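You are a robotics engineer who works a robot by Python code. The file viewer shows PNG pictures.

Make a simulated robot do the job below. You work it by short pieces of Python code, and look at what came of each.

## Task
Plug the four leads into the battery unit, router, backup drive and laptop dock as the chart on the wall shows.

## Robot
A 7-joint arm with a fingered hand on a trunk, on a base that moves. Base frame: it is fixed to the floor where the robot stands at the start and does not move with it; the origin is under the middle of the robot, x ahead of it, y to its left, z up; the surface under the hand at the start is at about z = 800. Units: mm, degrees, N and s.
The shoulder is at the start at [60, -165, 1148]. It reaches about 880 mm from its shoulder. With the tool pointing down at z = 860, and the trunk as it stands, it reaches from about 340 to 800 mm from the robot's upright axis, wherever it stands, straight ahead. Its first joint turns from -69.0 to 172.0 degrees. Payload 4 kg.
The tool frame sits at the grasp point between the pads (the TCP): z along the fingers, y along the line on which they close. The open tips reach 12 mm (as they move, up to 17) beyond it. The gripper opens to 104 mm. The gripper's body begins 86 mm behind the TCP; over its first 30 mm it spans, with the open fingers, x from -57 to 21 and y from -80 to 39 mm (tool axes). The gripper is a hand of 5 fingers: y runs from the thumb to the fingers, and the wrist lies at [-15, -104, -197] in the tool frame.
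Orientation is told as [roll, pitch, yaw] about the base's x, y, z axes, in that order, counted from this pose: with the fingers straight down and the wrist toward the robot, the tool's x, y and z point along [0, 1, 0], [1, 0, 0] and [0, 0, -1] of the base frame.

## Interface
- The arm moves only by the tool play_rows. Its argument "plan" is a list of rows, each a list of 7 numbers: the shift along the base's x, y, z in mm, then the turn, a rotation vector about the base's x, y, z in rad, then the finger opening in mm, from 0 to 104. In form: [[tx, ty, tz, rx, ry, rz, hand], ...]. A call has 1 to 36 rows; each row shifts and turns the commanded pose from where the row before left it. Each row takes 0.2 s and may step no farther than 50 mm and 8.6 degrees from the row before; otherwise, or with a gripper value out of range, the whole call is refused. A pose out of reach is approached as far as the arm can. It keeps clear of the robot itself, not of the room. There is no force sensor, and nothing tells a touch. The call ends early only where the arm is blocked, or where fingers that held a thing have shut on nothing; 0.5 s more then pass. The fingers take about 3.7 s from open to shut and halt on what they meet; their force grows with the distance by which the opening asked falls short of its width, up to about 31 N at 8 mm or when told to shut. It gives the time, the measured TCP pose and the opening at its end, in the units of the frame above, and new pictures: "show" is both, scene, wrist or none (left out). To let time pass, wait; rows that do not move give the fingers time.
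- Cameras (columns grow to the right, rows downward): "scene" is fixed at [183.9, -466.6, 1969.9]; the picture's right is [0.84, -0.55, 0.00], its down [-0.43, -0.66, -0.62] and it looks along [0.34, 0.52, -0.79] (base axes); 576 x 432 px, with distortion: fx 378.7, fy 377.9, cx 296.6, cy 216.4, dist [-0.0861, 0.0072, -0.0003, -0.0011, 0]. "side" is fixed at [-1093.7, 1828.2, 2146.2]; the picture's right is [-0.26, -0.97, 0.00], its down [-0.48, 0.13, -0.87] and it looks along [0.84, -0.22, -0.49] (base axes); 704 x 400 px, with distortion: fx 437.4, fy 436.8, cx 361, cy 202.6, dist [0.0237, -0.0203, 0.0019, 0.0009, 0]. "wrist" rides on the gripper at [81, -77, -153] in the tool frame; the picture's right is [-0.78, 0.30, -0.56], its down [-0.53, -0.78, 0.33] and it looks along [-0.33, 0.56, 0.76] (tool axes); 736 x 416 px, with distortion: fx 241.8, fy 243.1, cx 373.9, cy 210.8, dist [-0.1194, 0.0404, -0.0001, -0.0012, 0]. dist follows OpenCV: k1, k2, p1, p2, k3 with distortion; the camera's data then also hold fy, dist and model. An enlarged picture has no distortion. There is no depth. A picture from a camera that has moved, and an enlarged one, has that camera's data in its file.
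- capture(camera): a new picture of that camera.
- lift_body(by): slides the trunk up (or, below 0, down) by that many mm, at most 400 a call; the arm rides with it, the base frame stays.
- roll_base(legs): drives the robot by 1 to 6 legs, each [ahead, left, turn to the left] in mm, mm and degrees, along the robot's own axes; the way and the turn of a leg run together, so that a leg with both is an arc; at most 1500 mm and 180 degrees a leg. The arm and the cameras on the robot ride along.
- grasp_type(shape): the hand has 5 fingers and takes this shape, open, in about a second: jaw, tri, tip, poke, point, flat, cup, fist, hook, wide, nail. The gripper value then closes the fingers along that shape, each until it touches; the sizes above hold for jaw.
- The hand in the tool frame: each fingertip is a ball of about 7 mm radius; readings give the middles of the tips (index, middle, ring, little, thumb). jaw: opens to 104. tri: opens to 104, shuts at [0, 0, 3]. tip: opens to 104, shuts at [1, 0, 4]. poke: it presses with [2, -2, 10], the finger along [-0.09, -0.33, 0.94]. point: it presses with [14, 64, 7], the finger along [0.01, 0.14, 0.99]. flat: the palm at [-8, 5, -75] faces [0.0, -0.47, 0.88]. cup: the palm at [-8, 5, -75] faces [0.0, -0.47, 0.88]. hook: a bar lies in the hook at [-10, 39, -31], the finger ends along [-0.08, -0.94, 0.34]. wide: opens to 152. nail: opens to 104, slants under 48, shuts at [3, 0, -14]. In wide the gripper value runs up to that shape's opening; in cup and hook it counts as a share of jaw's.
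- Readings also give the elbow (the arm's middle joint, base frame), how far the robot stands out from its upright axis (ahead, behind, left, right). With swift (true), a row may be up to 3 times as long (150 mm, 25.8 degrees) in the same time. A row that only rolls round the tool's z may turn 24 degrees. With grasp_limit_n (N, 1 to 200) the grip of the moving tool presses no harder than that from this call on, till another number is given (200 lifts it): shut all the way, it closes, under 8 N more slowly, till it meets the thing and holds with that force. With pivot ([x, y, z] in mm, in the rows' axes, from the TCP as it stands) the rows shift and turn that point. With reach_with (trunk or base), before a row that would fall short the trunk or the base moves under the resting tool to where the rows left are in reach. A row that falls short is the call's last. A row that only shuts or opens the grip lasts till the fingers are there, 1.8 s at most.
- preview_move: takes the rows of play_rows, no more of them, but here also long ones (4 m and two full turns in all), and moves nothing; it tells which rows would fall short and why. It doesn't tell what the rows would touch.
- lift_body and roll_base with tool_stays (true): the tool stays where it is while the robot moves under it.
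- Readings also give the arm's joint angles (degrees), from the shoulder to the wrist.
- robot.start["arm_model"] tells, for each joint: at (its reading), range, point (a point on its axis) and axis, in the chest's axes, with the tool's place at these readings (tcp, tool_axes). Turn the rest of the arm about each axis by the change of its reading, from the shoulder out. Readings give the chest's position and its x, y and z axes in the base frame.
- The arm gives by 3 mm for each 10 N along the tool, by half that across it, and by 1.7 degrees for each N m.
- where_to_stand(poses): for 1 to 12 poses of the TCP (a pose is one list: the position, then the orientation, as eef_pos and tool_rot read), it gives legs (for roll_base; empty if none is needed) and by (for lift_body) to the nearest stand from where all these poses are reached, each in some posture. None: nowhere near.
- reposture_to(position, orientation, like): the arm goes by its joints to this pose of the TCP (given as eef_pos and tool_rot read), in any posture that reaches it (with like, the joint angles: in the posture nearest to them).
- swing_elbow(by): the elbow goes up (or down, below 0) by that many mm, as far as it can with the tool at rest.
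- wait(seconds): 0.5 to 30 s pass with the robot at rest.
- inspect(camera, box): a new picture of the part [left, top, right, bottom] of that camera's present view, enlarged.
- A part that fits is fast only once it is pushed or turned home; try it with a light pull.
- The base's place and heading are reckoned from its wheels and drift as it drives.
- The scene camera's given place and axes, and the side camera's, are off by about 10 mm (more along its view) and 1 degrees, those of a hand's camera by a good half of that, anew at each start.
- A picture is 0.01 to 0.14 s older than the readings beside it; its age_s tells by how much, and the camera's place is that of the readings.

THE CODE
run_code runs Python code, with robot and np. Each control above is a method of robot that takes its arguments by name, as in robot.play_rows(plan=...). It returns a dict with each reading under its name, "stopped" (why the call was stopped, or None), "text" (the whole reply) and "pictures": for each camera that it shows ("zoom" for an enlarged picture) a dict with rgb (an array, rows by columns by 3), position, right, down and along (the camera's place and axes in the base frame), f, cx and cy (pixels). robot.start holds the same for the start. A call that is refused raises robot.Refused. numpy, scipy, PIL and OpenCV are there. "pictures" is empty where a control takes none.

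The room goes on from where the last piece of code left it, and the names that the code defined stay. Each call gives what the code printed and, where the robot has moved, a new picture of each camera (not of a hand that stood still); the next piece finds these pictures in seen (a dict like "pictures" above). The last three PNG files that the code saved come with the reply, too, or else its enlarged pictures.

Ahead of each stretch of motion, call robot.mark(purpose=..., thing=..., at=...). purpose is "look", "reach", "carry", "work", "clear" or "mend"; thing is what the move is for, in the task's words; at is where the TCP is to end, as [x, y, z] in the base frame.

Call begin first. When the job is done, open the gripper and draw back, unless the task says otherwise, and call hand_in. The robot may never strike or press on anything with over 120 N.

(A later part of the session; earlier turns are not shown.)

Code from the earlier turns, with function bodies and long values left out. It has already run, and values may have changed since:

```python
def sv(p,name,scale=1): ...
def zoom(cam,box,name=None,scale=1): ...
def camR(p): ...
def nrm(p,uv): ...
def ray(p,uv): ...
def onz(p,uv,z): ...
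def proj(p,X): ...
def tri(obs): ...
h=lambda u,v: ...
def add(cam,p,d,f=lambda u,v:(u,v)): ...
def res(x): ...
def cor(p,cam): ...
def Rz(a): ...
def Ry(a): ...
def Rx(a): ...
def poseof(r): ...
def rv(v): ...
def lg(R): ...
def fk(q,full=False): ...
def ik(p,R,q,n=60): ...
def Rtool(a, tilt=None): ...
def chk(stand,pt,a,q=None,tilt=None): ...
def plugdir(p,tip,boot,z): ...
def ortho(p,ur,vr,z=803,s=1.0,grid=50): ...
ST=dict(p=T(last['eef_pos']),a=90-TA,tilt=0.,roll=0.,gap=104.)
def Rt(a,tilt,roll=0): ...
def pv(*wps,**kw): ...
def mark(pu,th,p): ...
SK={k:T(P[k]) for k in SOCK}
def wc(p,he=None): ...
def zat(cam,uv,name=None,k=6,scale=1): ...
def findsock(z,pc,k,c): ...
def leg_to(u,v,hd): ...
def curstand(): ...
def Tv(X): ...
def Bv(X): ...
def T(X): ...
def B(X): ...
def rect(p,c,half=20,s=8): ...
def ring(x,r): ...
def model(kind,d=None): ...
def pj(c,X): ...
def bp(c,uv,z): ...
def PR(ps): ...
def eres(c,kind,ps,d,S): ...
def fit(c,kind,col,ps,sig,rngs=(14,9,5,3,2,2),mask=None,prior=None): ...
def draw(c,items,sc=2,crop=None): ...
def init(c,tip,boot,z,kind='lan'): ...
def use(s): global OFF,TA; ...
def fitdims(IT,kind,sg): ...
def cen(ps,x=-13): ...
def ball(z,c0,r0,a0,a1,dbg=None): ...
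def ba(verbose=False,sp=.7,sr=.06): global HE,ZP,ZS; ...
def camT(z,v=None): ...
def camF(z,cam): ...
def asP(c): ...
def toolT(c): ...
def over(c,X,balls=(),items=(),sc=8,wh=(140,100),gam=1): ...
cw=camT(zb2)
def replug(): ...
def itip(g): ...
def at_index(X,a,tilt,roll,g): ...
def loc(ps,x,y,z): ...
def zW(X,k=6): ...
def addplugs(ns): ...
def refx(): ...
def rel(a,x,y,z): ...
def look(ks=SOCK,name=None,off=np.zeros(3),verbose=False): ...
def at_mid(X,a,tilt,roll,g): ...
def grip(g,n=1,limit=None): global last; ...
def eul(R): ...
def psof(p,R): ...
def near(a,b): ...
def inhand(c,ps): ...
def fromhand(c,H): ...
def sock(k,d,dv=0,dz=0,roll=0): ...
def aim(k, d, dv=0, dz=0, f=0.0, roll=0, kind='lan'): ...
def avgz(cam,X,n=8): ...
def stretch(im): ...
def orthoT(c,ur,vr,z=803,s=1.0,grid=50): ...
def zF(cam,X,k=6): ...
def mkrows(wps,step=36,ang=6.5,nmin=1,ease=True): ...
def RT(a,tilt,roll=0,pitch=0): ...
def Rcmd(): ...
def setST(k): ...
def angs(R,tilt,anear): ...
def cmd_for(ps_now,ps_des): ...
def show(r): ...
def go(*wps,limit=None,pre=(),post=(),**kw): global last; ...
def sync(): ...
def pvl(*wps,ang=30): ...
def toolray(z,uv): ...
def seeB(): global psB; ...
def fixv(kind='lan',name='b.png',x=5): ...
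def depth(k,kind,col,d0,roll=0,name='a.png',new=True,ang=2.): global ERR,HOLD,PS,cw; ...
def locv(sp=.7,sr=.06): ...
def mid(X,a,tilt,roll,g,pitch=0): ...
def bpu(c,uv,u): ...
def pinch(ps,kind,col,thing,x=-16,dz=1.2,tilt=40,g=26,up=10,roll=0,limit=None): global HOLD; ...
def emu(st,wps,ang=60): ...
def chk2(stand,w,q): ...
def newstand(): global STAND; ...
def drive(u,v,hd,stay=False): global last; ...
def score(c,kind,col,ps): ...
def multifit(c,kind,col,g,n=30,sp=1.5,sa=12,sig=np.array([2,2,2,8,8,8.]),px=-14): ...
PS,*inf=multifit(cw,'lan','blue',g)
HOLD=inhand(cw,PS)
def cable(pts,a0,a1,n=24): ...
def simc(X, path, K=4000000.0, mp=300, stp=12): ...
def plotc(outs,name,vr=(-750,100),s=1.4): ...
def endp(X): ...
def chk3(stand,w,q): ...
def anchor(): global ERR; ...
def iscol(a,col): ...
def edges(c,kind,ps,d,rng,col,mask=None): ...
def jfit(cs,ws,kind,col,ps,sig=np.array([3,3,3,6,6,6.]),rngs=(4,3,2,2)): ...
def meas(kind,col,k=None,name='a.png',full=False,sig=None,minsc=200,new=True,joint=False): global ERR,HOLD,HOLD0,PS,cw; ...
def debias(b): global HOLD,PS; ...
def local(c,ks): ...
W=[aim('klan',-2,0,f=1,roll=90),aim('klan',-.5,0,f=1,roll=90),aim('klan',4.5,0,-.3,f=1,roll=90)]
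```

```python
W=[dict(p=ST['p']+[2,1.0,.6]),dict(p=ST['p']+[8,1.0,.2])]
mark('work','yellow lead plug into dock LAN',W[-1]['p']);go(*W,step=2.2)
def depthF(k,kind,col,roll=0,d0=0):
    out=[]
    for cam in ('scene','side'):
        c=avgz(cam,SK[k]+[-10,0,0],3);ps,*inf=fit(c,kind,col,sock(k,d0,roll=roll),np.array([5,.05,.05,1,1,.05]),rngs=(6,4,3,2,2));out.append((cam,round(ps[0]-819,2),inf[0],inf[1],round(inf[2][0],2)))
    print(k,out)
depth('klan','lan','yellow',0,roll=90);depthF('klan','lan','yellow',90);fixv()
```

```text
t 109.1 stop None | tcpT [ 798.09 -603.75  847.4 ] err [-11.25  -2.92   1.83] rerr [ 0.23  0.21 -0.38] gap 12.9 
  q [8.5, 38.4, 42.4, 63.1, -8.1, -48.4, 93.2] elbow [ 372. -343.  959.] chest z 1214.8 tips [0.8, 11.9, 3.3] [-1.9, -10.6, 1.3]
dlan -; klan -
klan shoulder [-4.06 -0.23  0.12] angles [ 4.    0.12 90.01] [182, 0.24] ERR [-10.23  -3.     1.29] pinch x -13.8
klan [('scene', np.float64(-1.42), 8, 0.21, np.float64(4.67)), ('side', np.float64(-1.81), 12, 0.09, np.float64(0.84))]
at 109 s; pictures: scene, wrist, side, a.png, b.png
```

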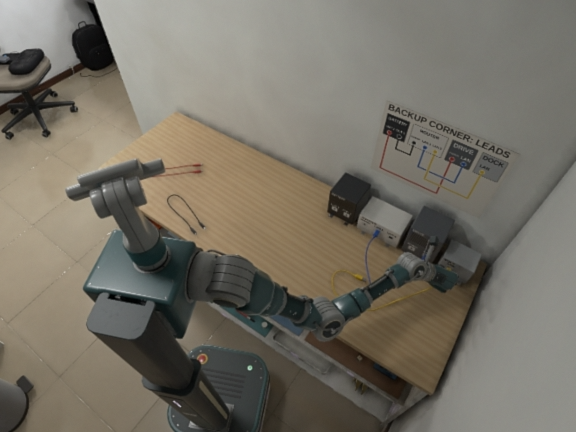

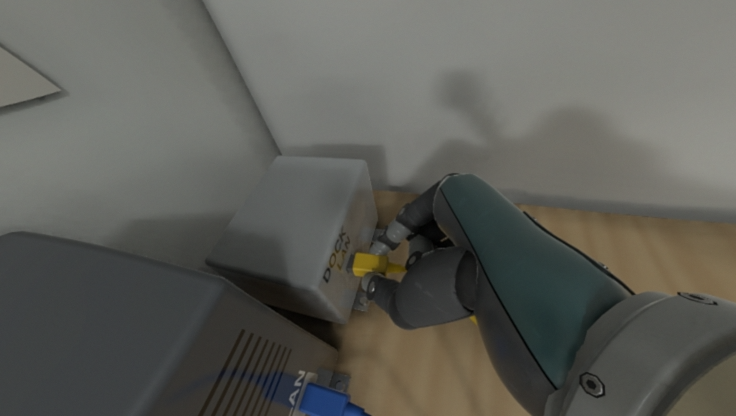

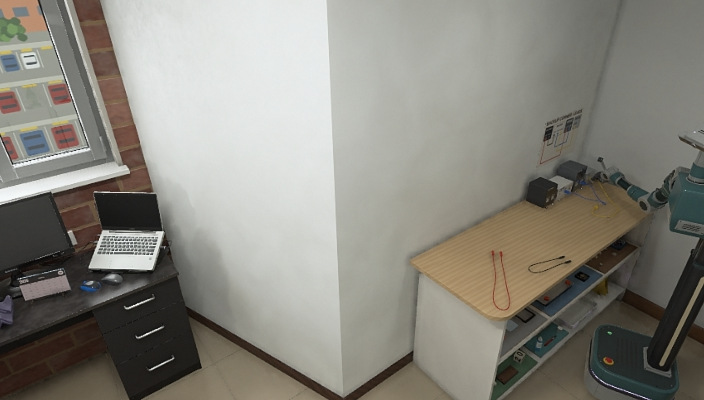

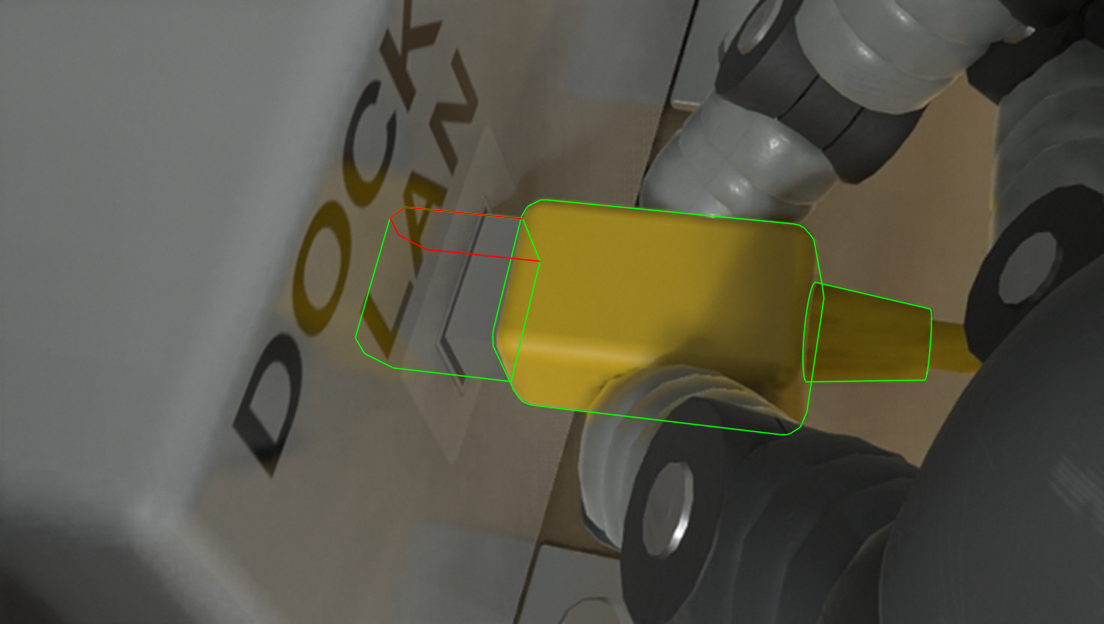

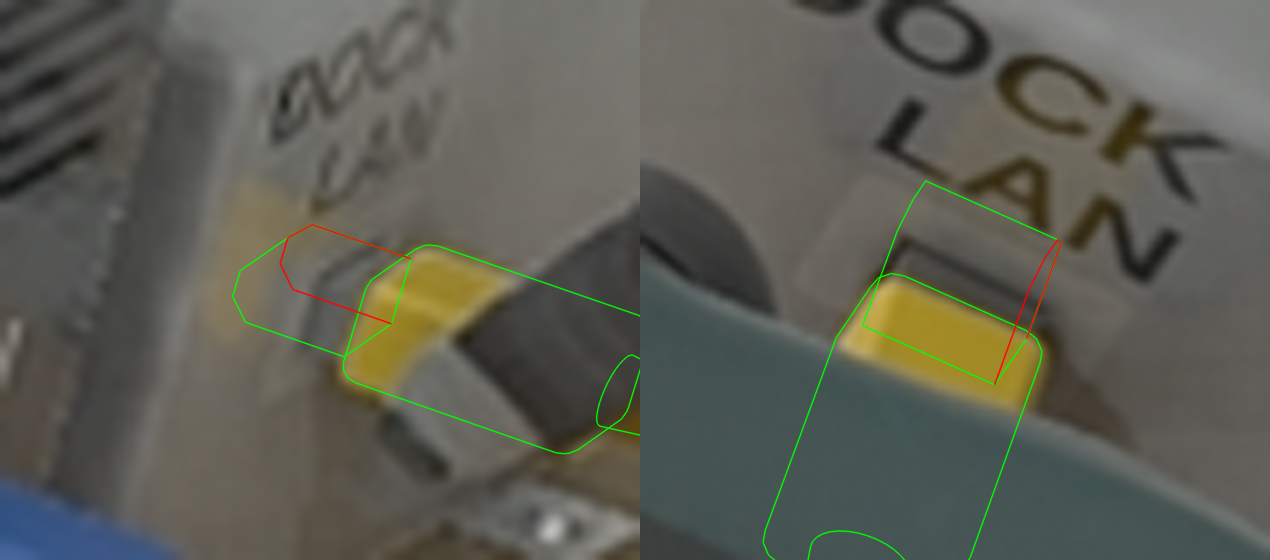

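```python
go(dict(p=ST['p']+[0,2.6,0]),step=1.3)
depth('klan','lan','yellow',1.5,roll=90);fixv()
```

```text
t 110.0 stop None | tcpT [ 798.07 -601.34  845.4 ] err [-11.26  -3.1   -0.17] rerr [ 0.23  0.11 -0.58] gap 13.7 
  q [8.6, 38.2, 42.3, 63.3, -8.4, -48.5, 93.5] elbow [ 371. -346.  961.] chest z 1214.8 tips [0.4, 13.4, 3.2] [-3.0, -10.3, 1.2]
dlan -; klan -
klan shoulder [-4.15 -0.2   0.11] angles [ 3.93  0.23 90.03] [169, 0.24] ERR [-9.36 -4.68  1.32] pinch x -12.8
at 110 s; pictures: scene, wrist, side, a.png, b.png
```

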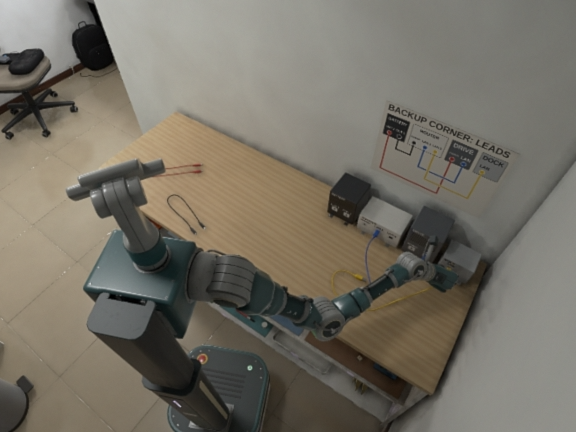

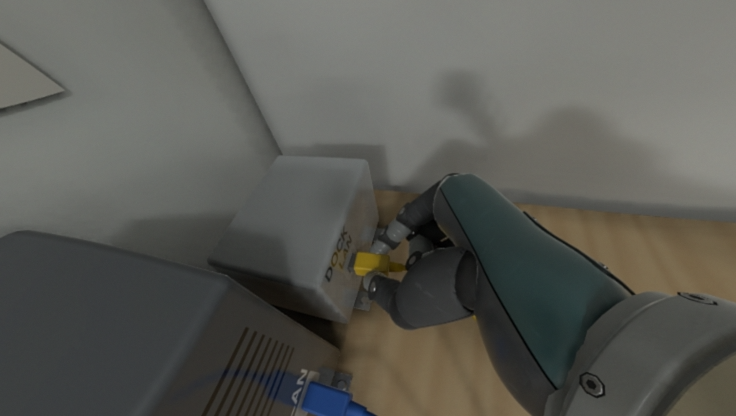

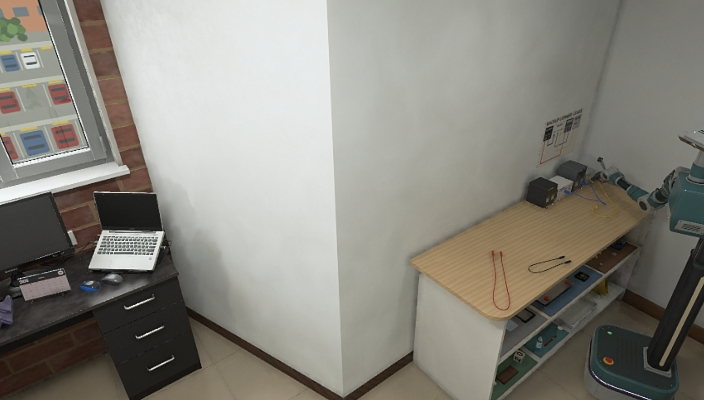

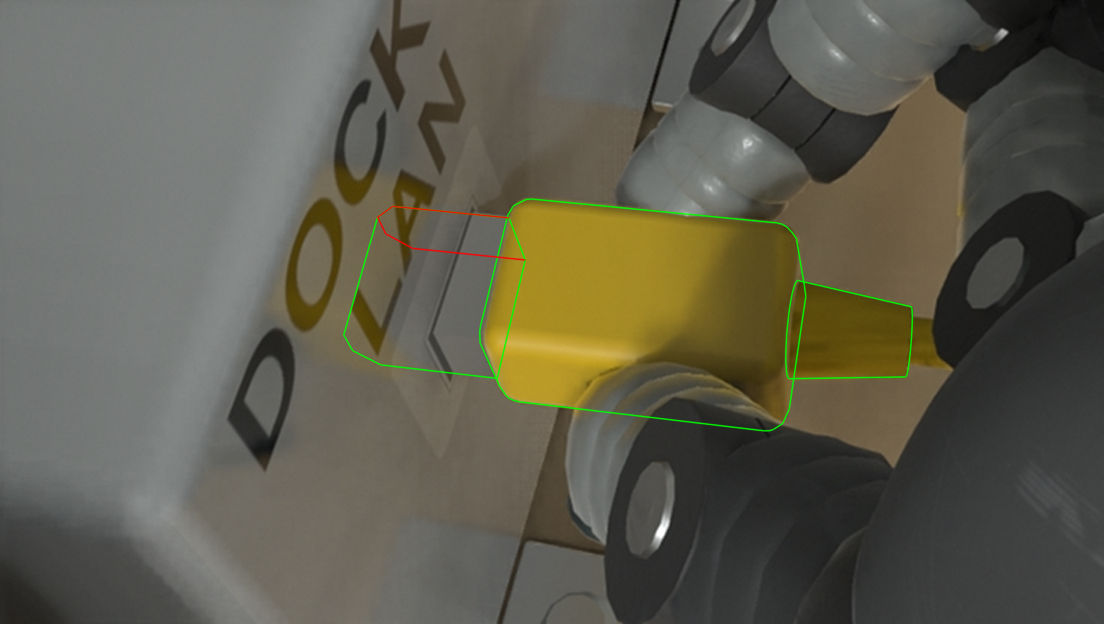

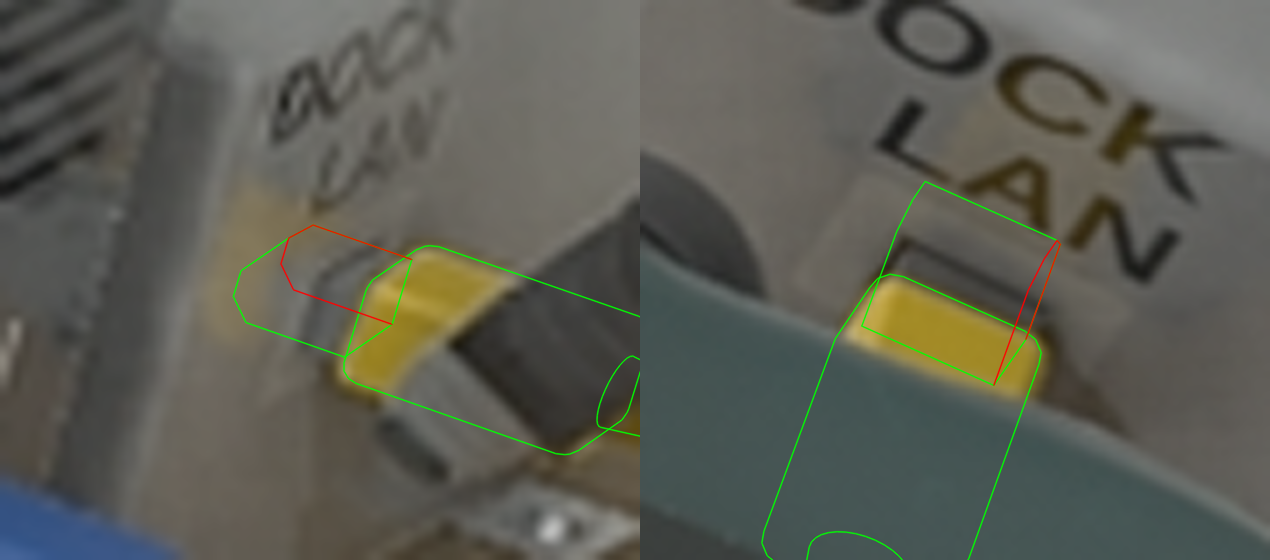

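```python
mark('mend','yellow lead plug into dock LAN',ST['p']+[-10,-1.5,1])
go(dict(p=ST['p']+[-10.5,-2.0,1.0],a=ST['a']-3),step=3.5)
depth('klan','lan','yellow',4,roll=90,ang=4);fixv()
```

```text
t 111.3 stop None | tcpT [ 797.84 -600.14  845.6 ] err [-0.99  0.1  -0.97] rerr [ 0.21 -0.1  -0.07] gap 13.7 
  q [8.9, 36.8, 43.1, 65.3, -11.8, -50.6, 96.2] elbow [ 372. -337.  955.] chest z 1213.3 tips [0.4, 13.4, 3.2] [-1.6, -9.8, 0.4]
dlan -; klan -
klan shoulder [-4.6   0.22 -0.04] angles [-1.   -1.17 90.2 ] [157, 0.25] ERR [-1.05 -0.57  0.87] pinch x -14.6
at 111 s; pictures: scene, wrist, side, a.png, b.png
```

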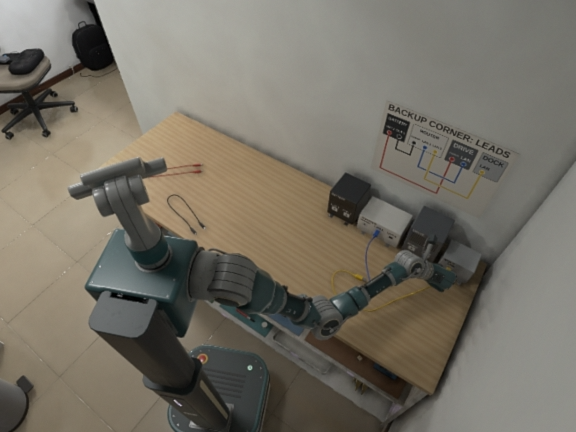

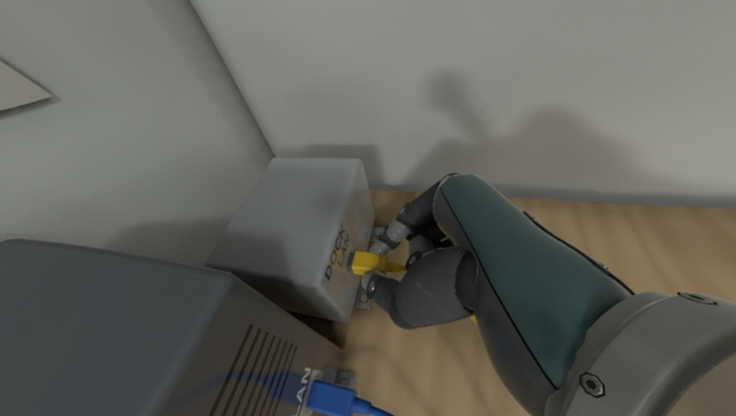

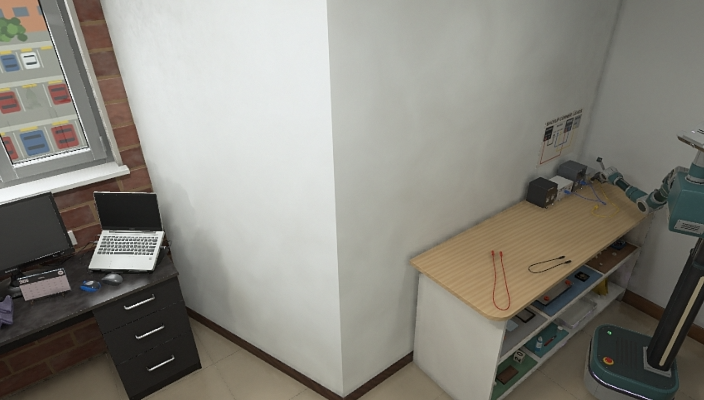

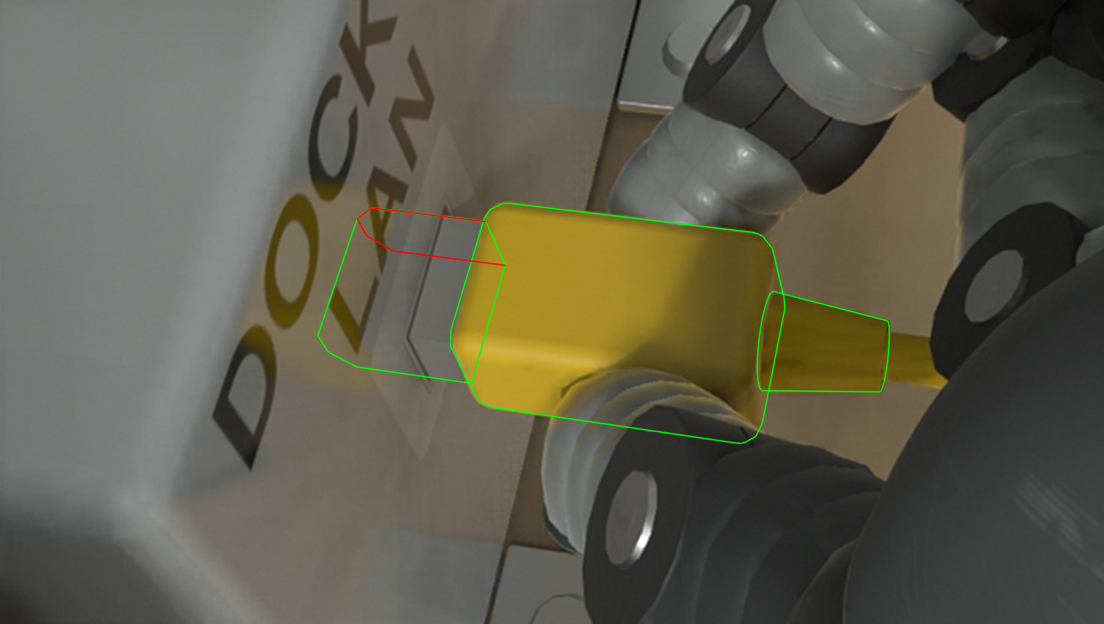

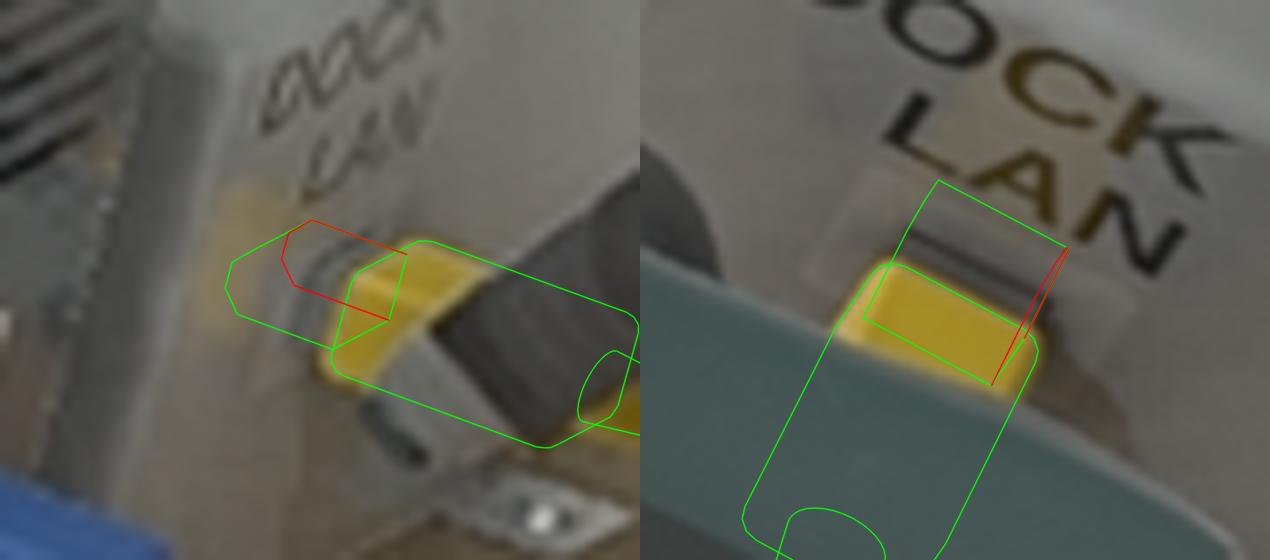

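```python
import inspect as _i
w=dict(p=ST['p']+[10,2.6,-0.9])
mark('work','yellow lead plug into laptop dock LAN',w['p'])
go(w,step=3,limit=24)
depth('klan','lan','yellow',1.5,roll=90)
```

```text
t 112.7 stop None | tcpT [ 799.37 -600.16  846.7 ] err [-9.47 -2.53  1.03] rerr [ 0.23  0.1  -0.58] gap 13.8 
  q [10.3, 37.1, 42.3, 63.7, -12.8, -50.5, 96.5] elbow [ 375. -337.  955.] chest z 1212.5 tips [1.2, 14.0, 2.8] [-2.5, -8.4, 1.3]
dlan -; klan -
klan shoulder [-3.8   0.32 -0.08] angles [ 0.53 -1.27 90.24] [169, 0.25] ERR [-8.68 -3.1   2.29] pinch x -13.0
at 113 s; pictures: scene, wrist, side, a.png
```

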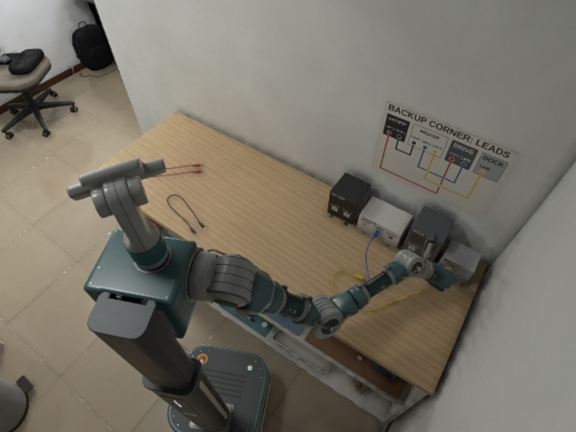

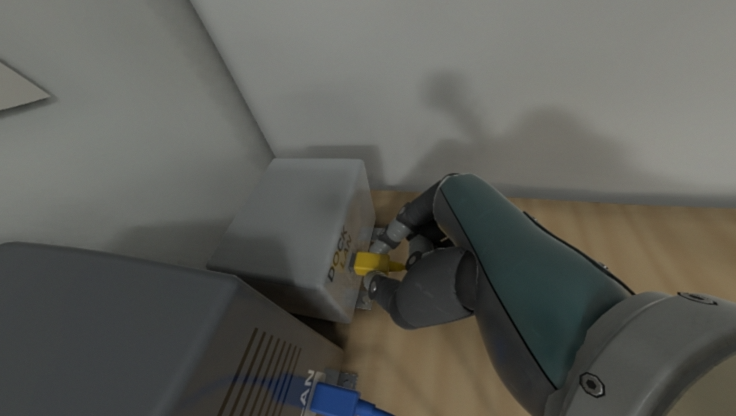

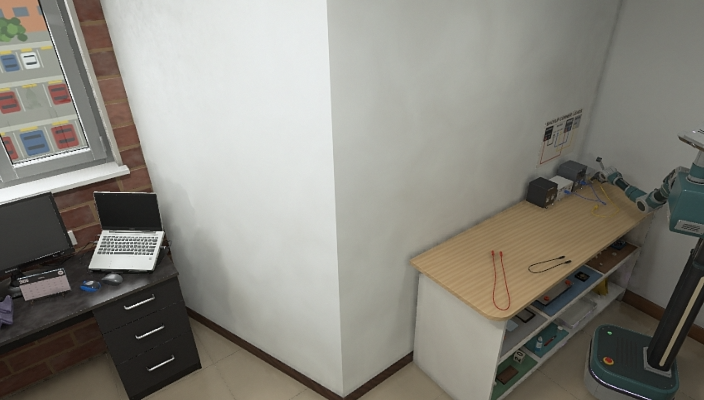

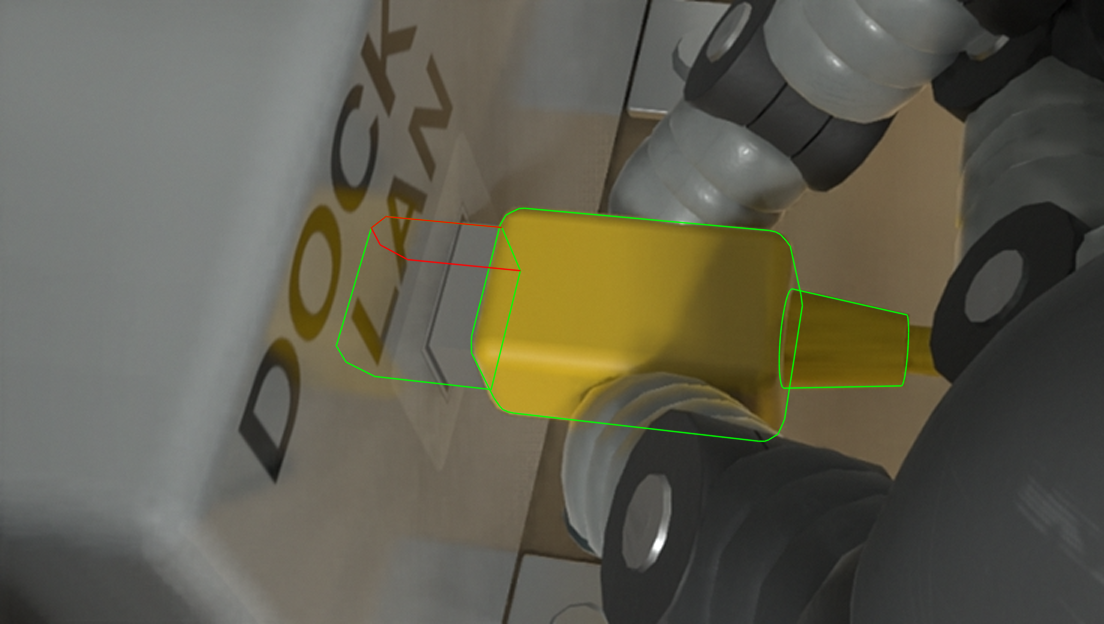

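```python
w=dict(p=ST['p']+[4,0,-1.0])
mark('work','yellow lead plug into laptop dock LAN',w['p'])
go(w,step=2,limit=26)
depth('klan','lan','yellow',1.5,roll=90)
```

```text
t 113.6 stop None | tcpT [ 803.33 -599.64  846.4 ] err [-9.51 -2.    1.73] rerr [ 0.23  0.1  -0.58] gap 13.7 
  q [11.2, 37.3, 41.9, 62.5, -13.3, -50.0, 96.7] elbow [ 381. -335.  958.] chest z 1213.7 tips [-0.8, 14.2, 2.0] [-4.0, -8.7, 1.1]
dlan -; klan -
klan shoulder [-2.37  0.63 -0.29] angles [ 2.46  0.06 90.01] [163, 0.25] ERR [-10.49  -3.05   2.55] pinch x -12.2
at 114 s; pictures: scene, wrist, side, a.png
```

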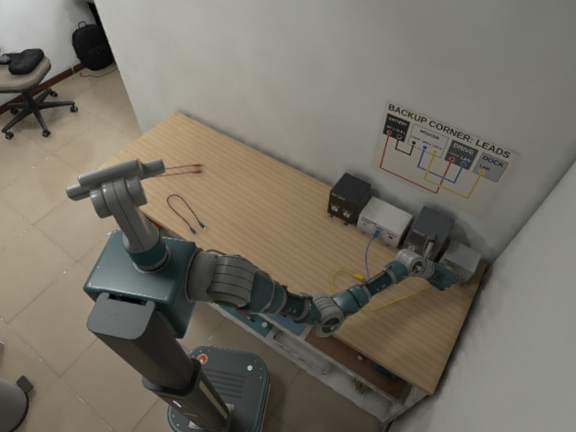

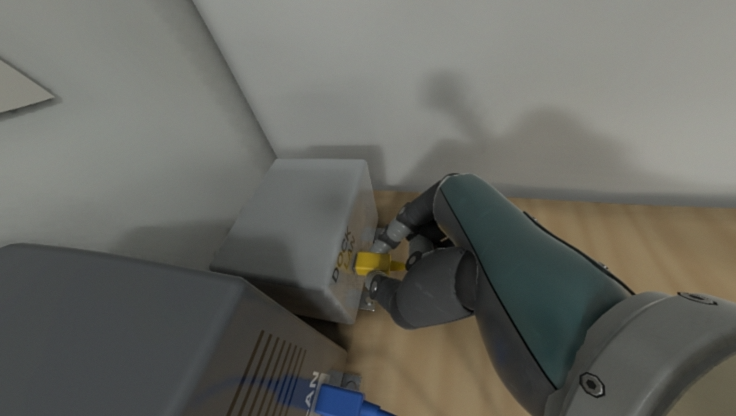

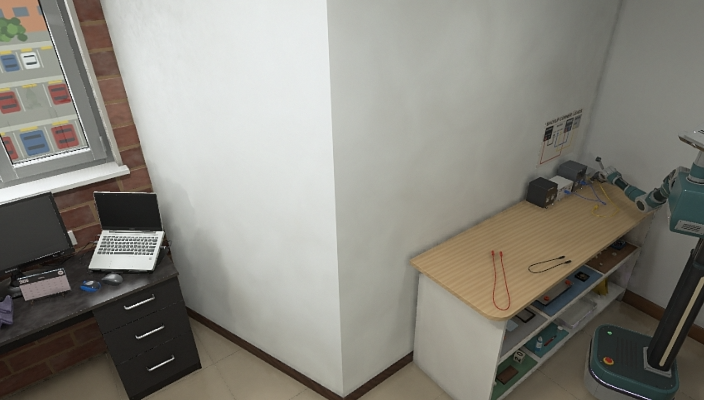

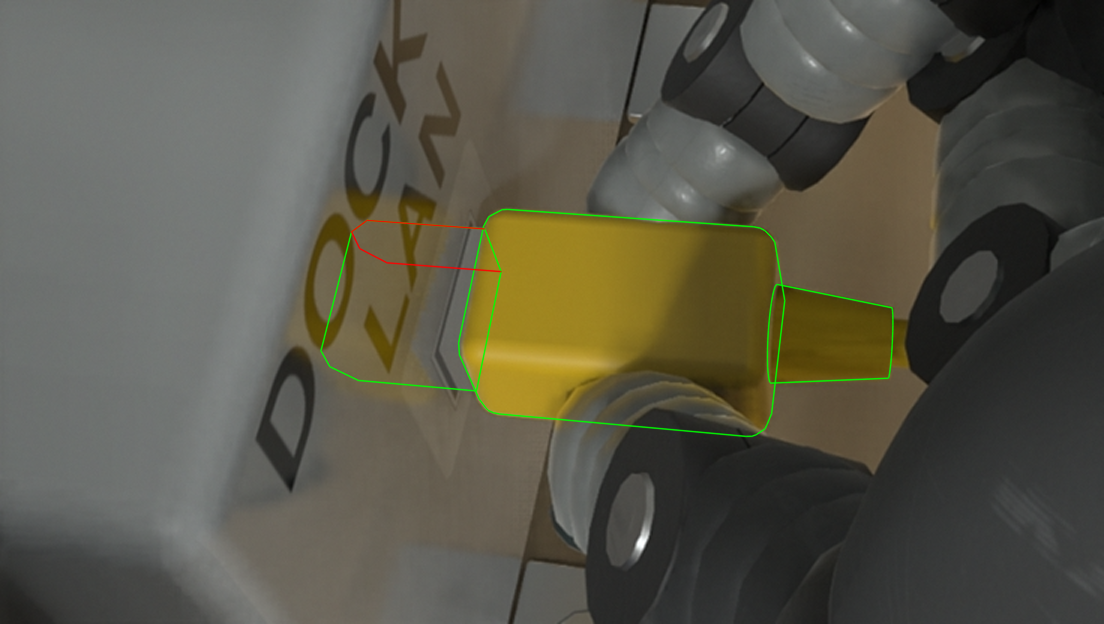

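```python
w=dict(p=ST['p']+[4,0.8,0])
mark('work','yellow lead plug into laptop dock LAN',w['p'])
go(w,step=2,limit=26)
depth('klan','lan','yellow',0.5,roll=90)
```

```text
t 114.7 stop None | tcpT [ 805.72 -599.18  846.4 ] err [-11.11  -2.34   1.73] rerr [ 0.14  0.21 -0.68] gap 13.8 
  q [12.3, 37.6, 41.4, 61.3, -13.9, -49.8, 97.0] elbow [ 388. -337.  962.] chest z 1213.4 tips [-0.6, 13.9, 4.8] [-5.3, -8.9, -0.2]
dlan -; klan -
klan shoulder [-0.83  0.68 -0.31] angles [ 0.55  0.03 89.86] [166, 0.26] ERR [-11.36  -3.13   2.73] pinch x -10.6
at 115 s; pictures: scene, wrist, side, a.png
```

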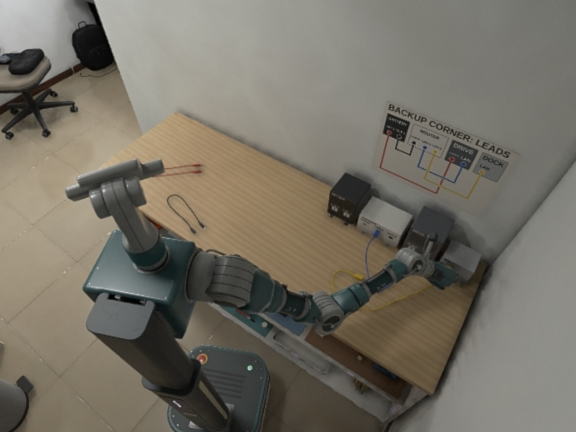

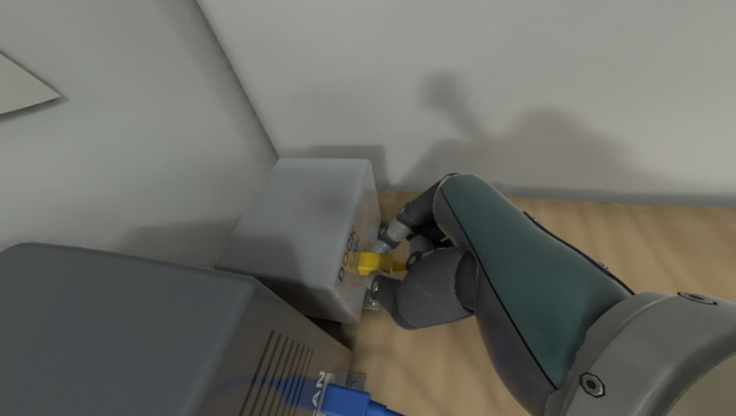

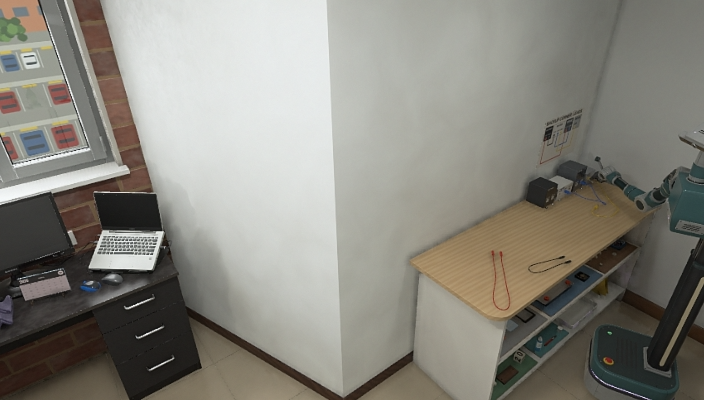

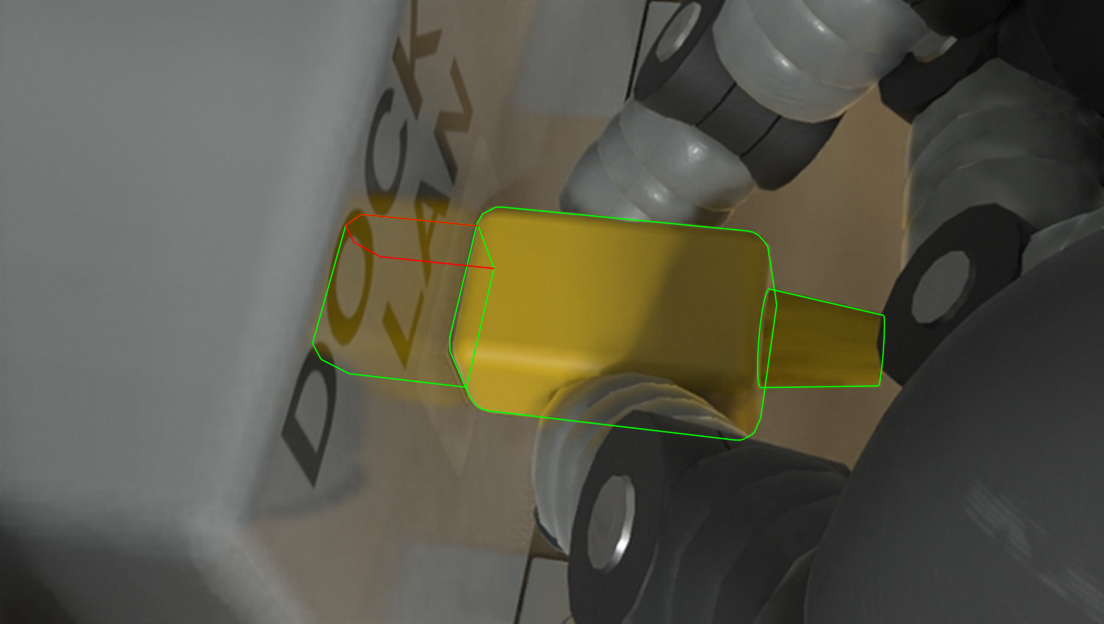

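```python
w=dict(p=ST['p']+[3,0.3,0])
mark('work','yellow lead plug into laptop dock LAN',w['p'])
go(w,step=2,limit=27)
depth('klan','lan','yellow',0.,roll=90)
```

```text
t 115.3 stop None | tcpT [ 807.57 -599.46  847.6 ] err [-12.26  -2.92   2.93] rerr [ 0.07  0.42 -0.78] gap 13.6 
  q [12.8, 37.8, 41.1, 60.7, -14.2, -49.8, 97.1] elbow [ 389. -335.  963.] chest z 1213.4 tips [-0.6, 13.9, 4.8] [-5.8, -8.4, 0.6]
dlan -; klan -
klan shoulder [-0.79 -0.4   0.22] angles [ 0.35 -0.91 89.93] [153, 0.26] ERR [-12.75  -3.91   4.81] pinch x -9.1
at 115 s; pictures: scene, wrist, side, a.png
```

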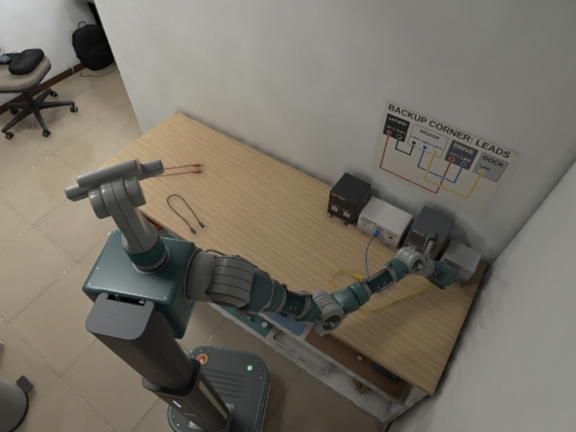

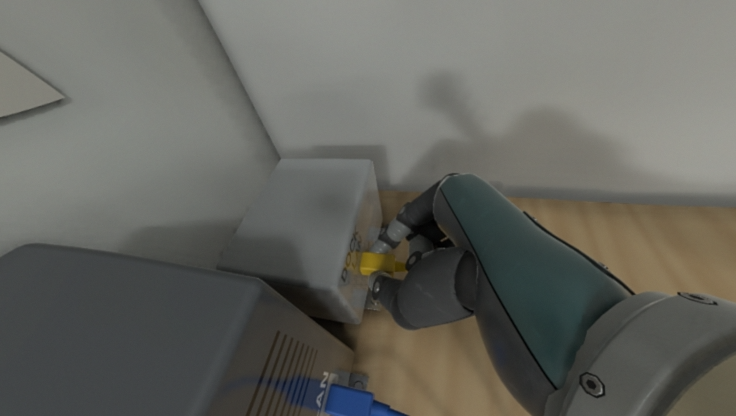

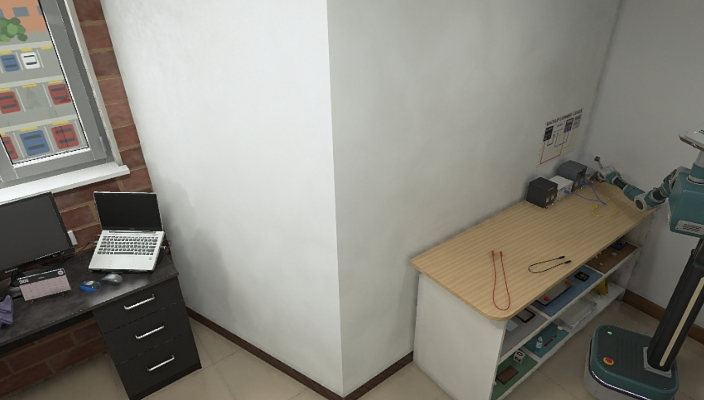

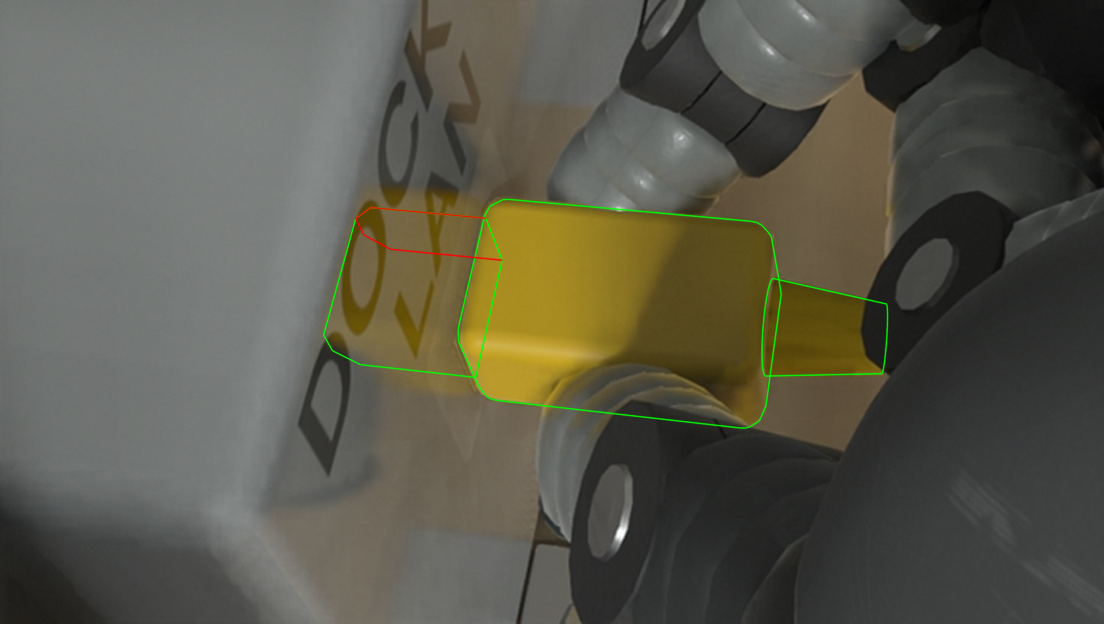

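```python
c1=avgz('wrist',SK['klan']+[-4,0,0],6);c2=avgz('wrist',SK['dlan']+[-4,0,0],6)
def enh(im):
    f=im.astype('f4');lo,hi=np.percentile(f,1),np.percentile(f,99.5);return np.clip((f-lo)/(hi-lo)*255,0,255).astype('u1')
a=over(c1,SK['klan'],sc=3,wh=(300,300));b=over(c2,SK['dlan'],sc=3,wh=(300,300))
sv(np.hstack([enh(a),enh(b)]),'a.png')
print(c1['o']-SK['klan'],c2['o']-SK['dlan'])
cs=avgz('scene',SK['klan'],4);sv(over(cs,SK['klan'],items=[('lan',sock('klan',0,roll=90)),('lan',sock('dlan',0,roll=90))],sc=4,wh=(320,240),gam=.8),'b.png')
```

```text
[-49.08  78.15 169.42] [-49.07 -10.81 169.43]
at 115 s; pictures: a.png, b.png
```

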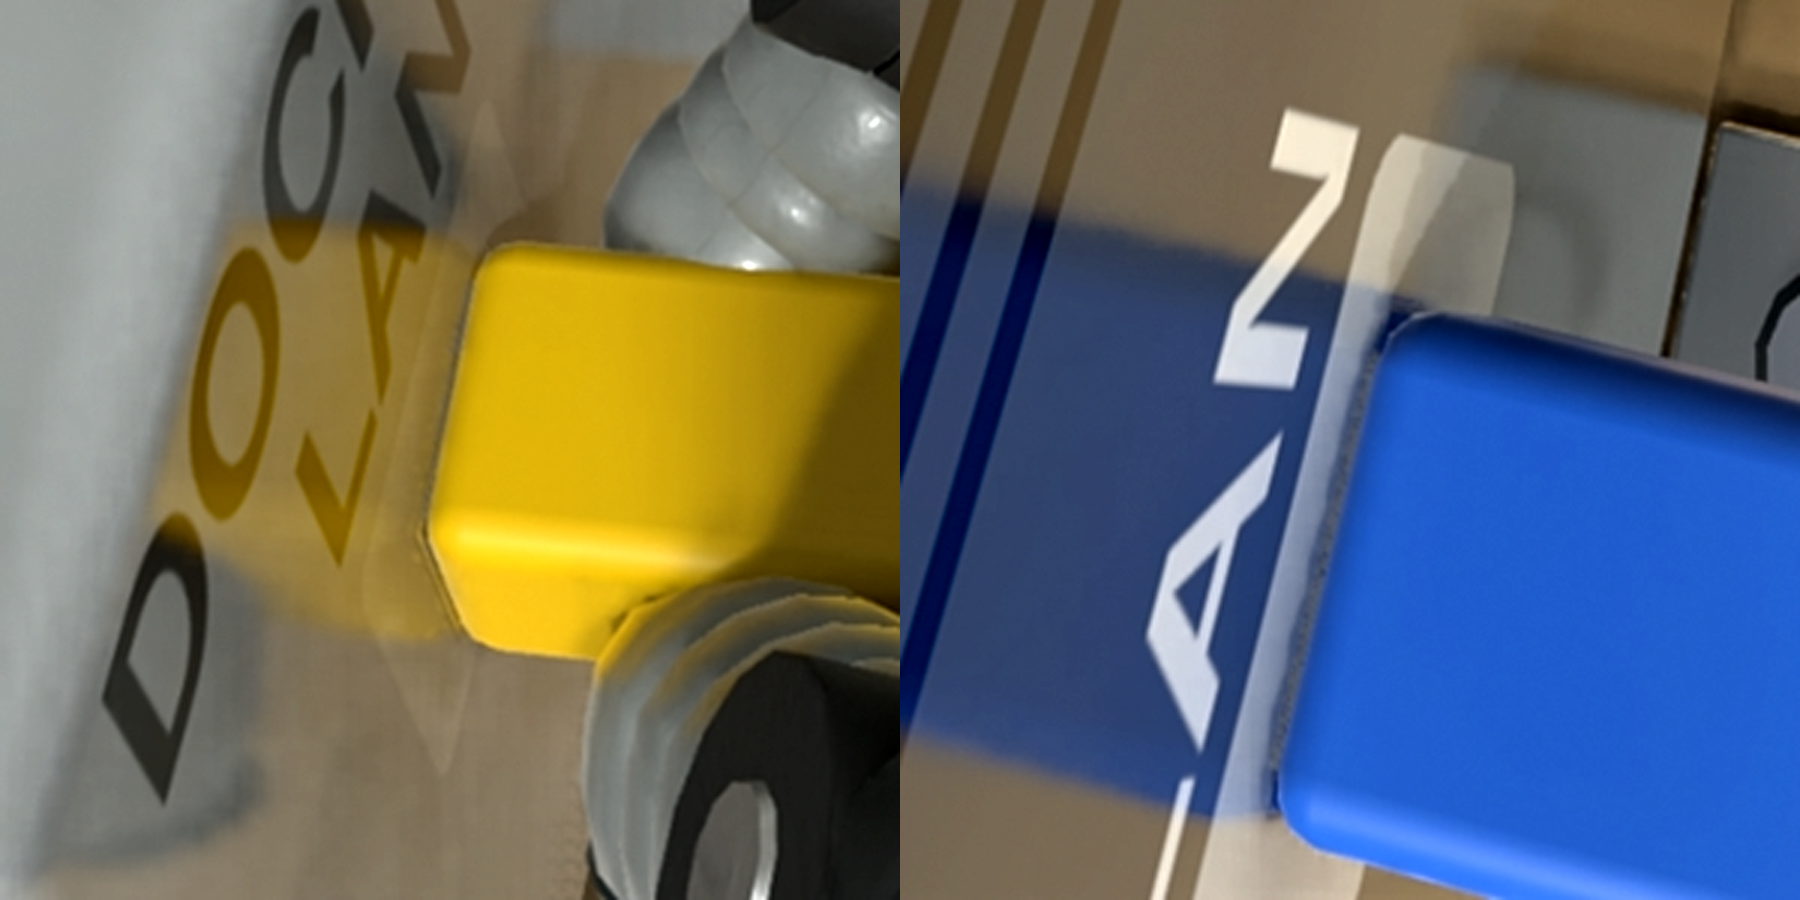

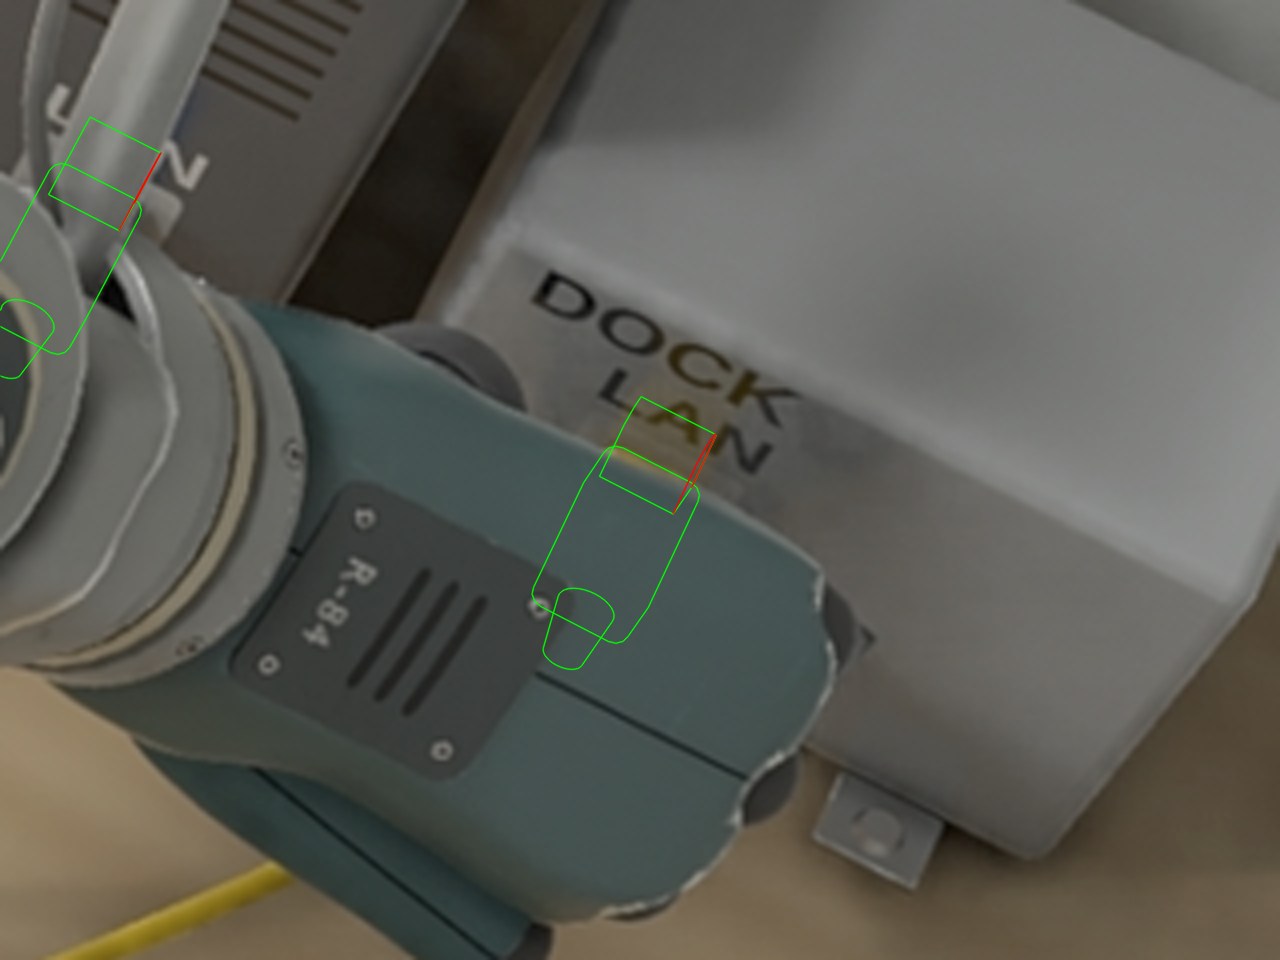

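```python
depth('dlan','lan','blue',0.,roll=90,new=False,name=None)
depth('klan','lan','yellow',0.,roll=90,new=False,name=None)
```

```text
dlan shoulder [-0.75  0.23  0.03] angles [ 0.17  2.36 90.03] [123, 0.24] ERR [-12.75  -3.91   4.81] pinch x -9.3
klan shoulder [-0.79 -0.4   0.21] angles [ 0.39 -0.86 89.93] [152, 0.27] ERR [-12.75  -3.91   4.81] pinch x -9.1
at 115 s; pictures: 902_zoom.png, 904_zoom.png
```

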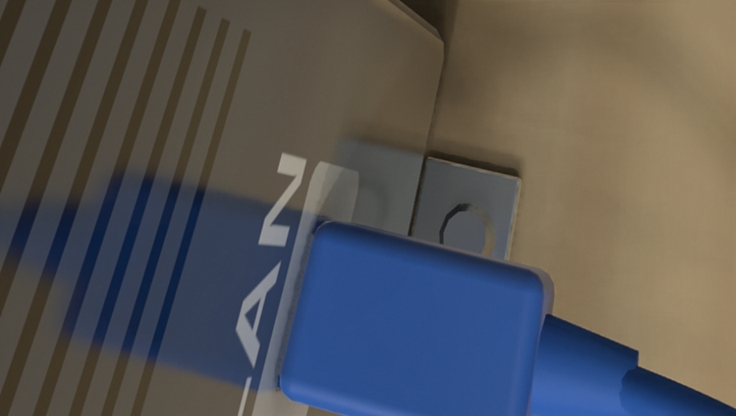

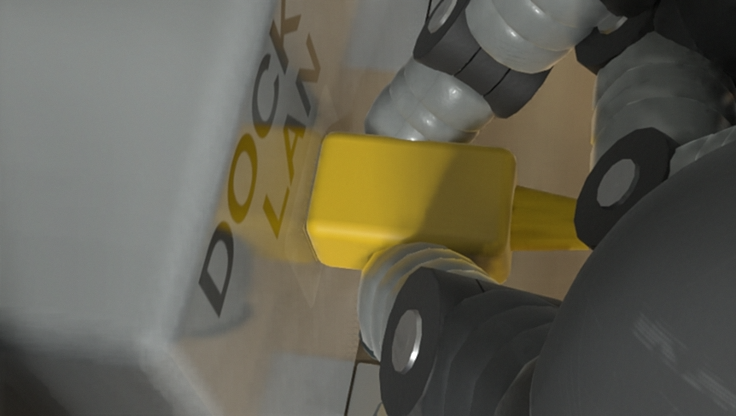

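```python
w=dict(p=ST['p']+[-17.5,-3.5,3.0])
mark('work','yellow lead plug in laptop dock LAN (light pull)',w['p'])
go(w,step=6,limit=22)
depth('klan','lan','yellow',0.,roll=90)
depth('dlan','lan','blue',0.,roll=90,new=False,name=None)
```

```text
t 116.7 stop None | tcpT [ 803.8  -599.08  847.3 ] err [ 1.46  0.95 -0.37] rerr [ 0.21 -0.1   0.03] gap 12.6 
  q [9.4, 37.5, 42.1, 64.4, -11.7, -50.5, 96.7] elbow [ 373. -344.  955.] chest z 1213.5 tips [0.7, 14.1, 4.1] [-3.0, -8.9, 1.1]
dlan -; klan -
klan shoulder [-0.78 -0.96  0.54] angles [-1.19 -3.2  90.19] [158, 0.41] ERR [ 0.77 -1.02  2.44] pinch x -13.1
dlan shoulder [-0.53 -0.38  0.03] angles [ 0.44 -0.39 89.78] [181, 0.23] ERR [ 0.77 -1.02  2.44] pinch x -14.0
at 117 s; pictures: scene, wrist, side, a.png
```

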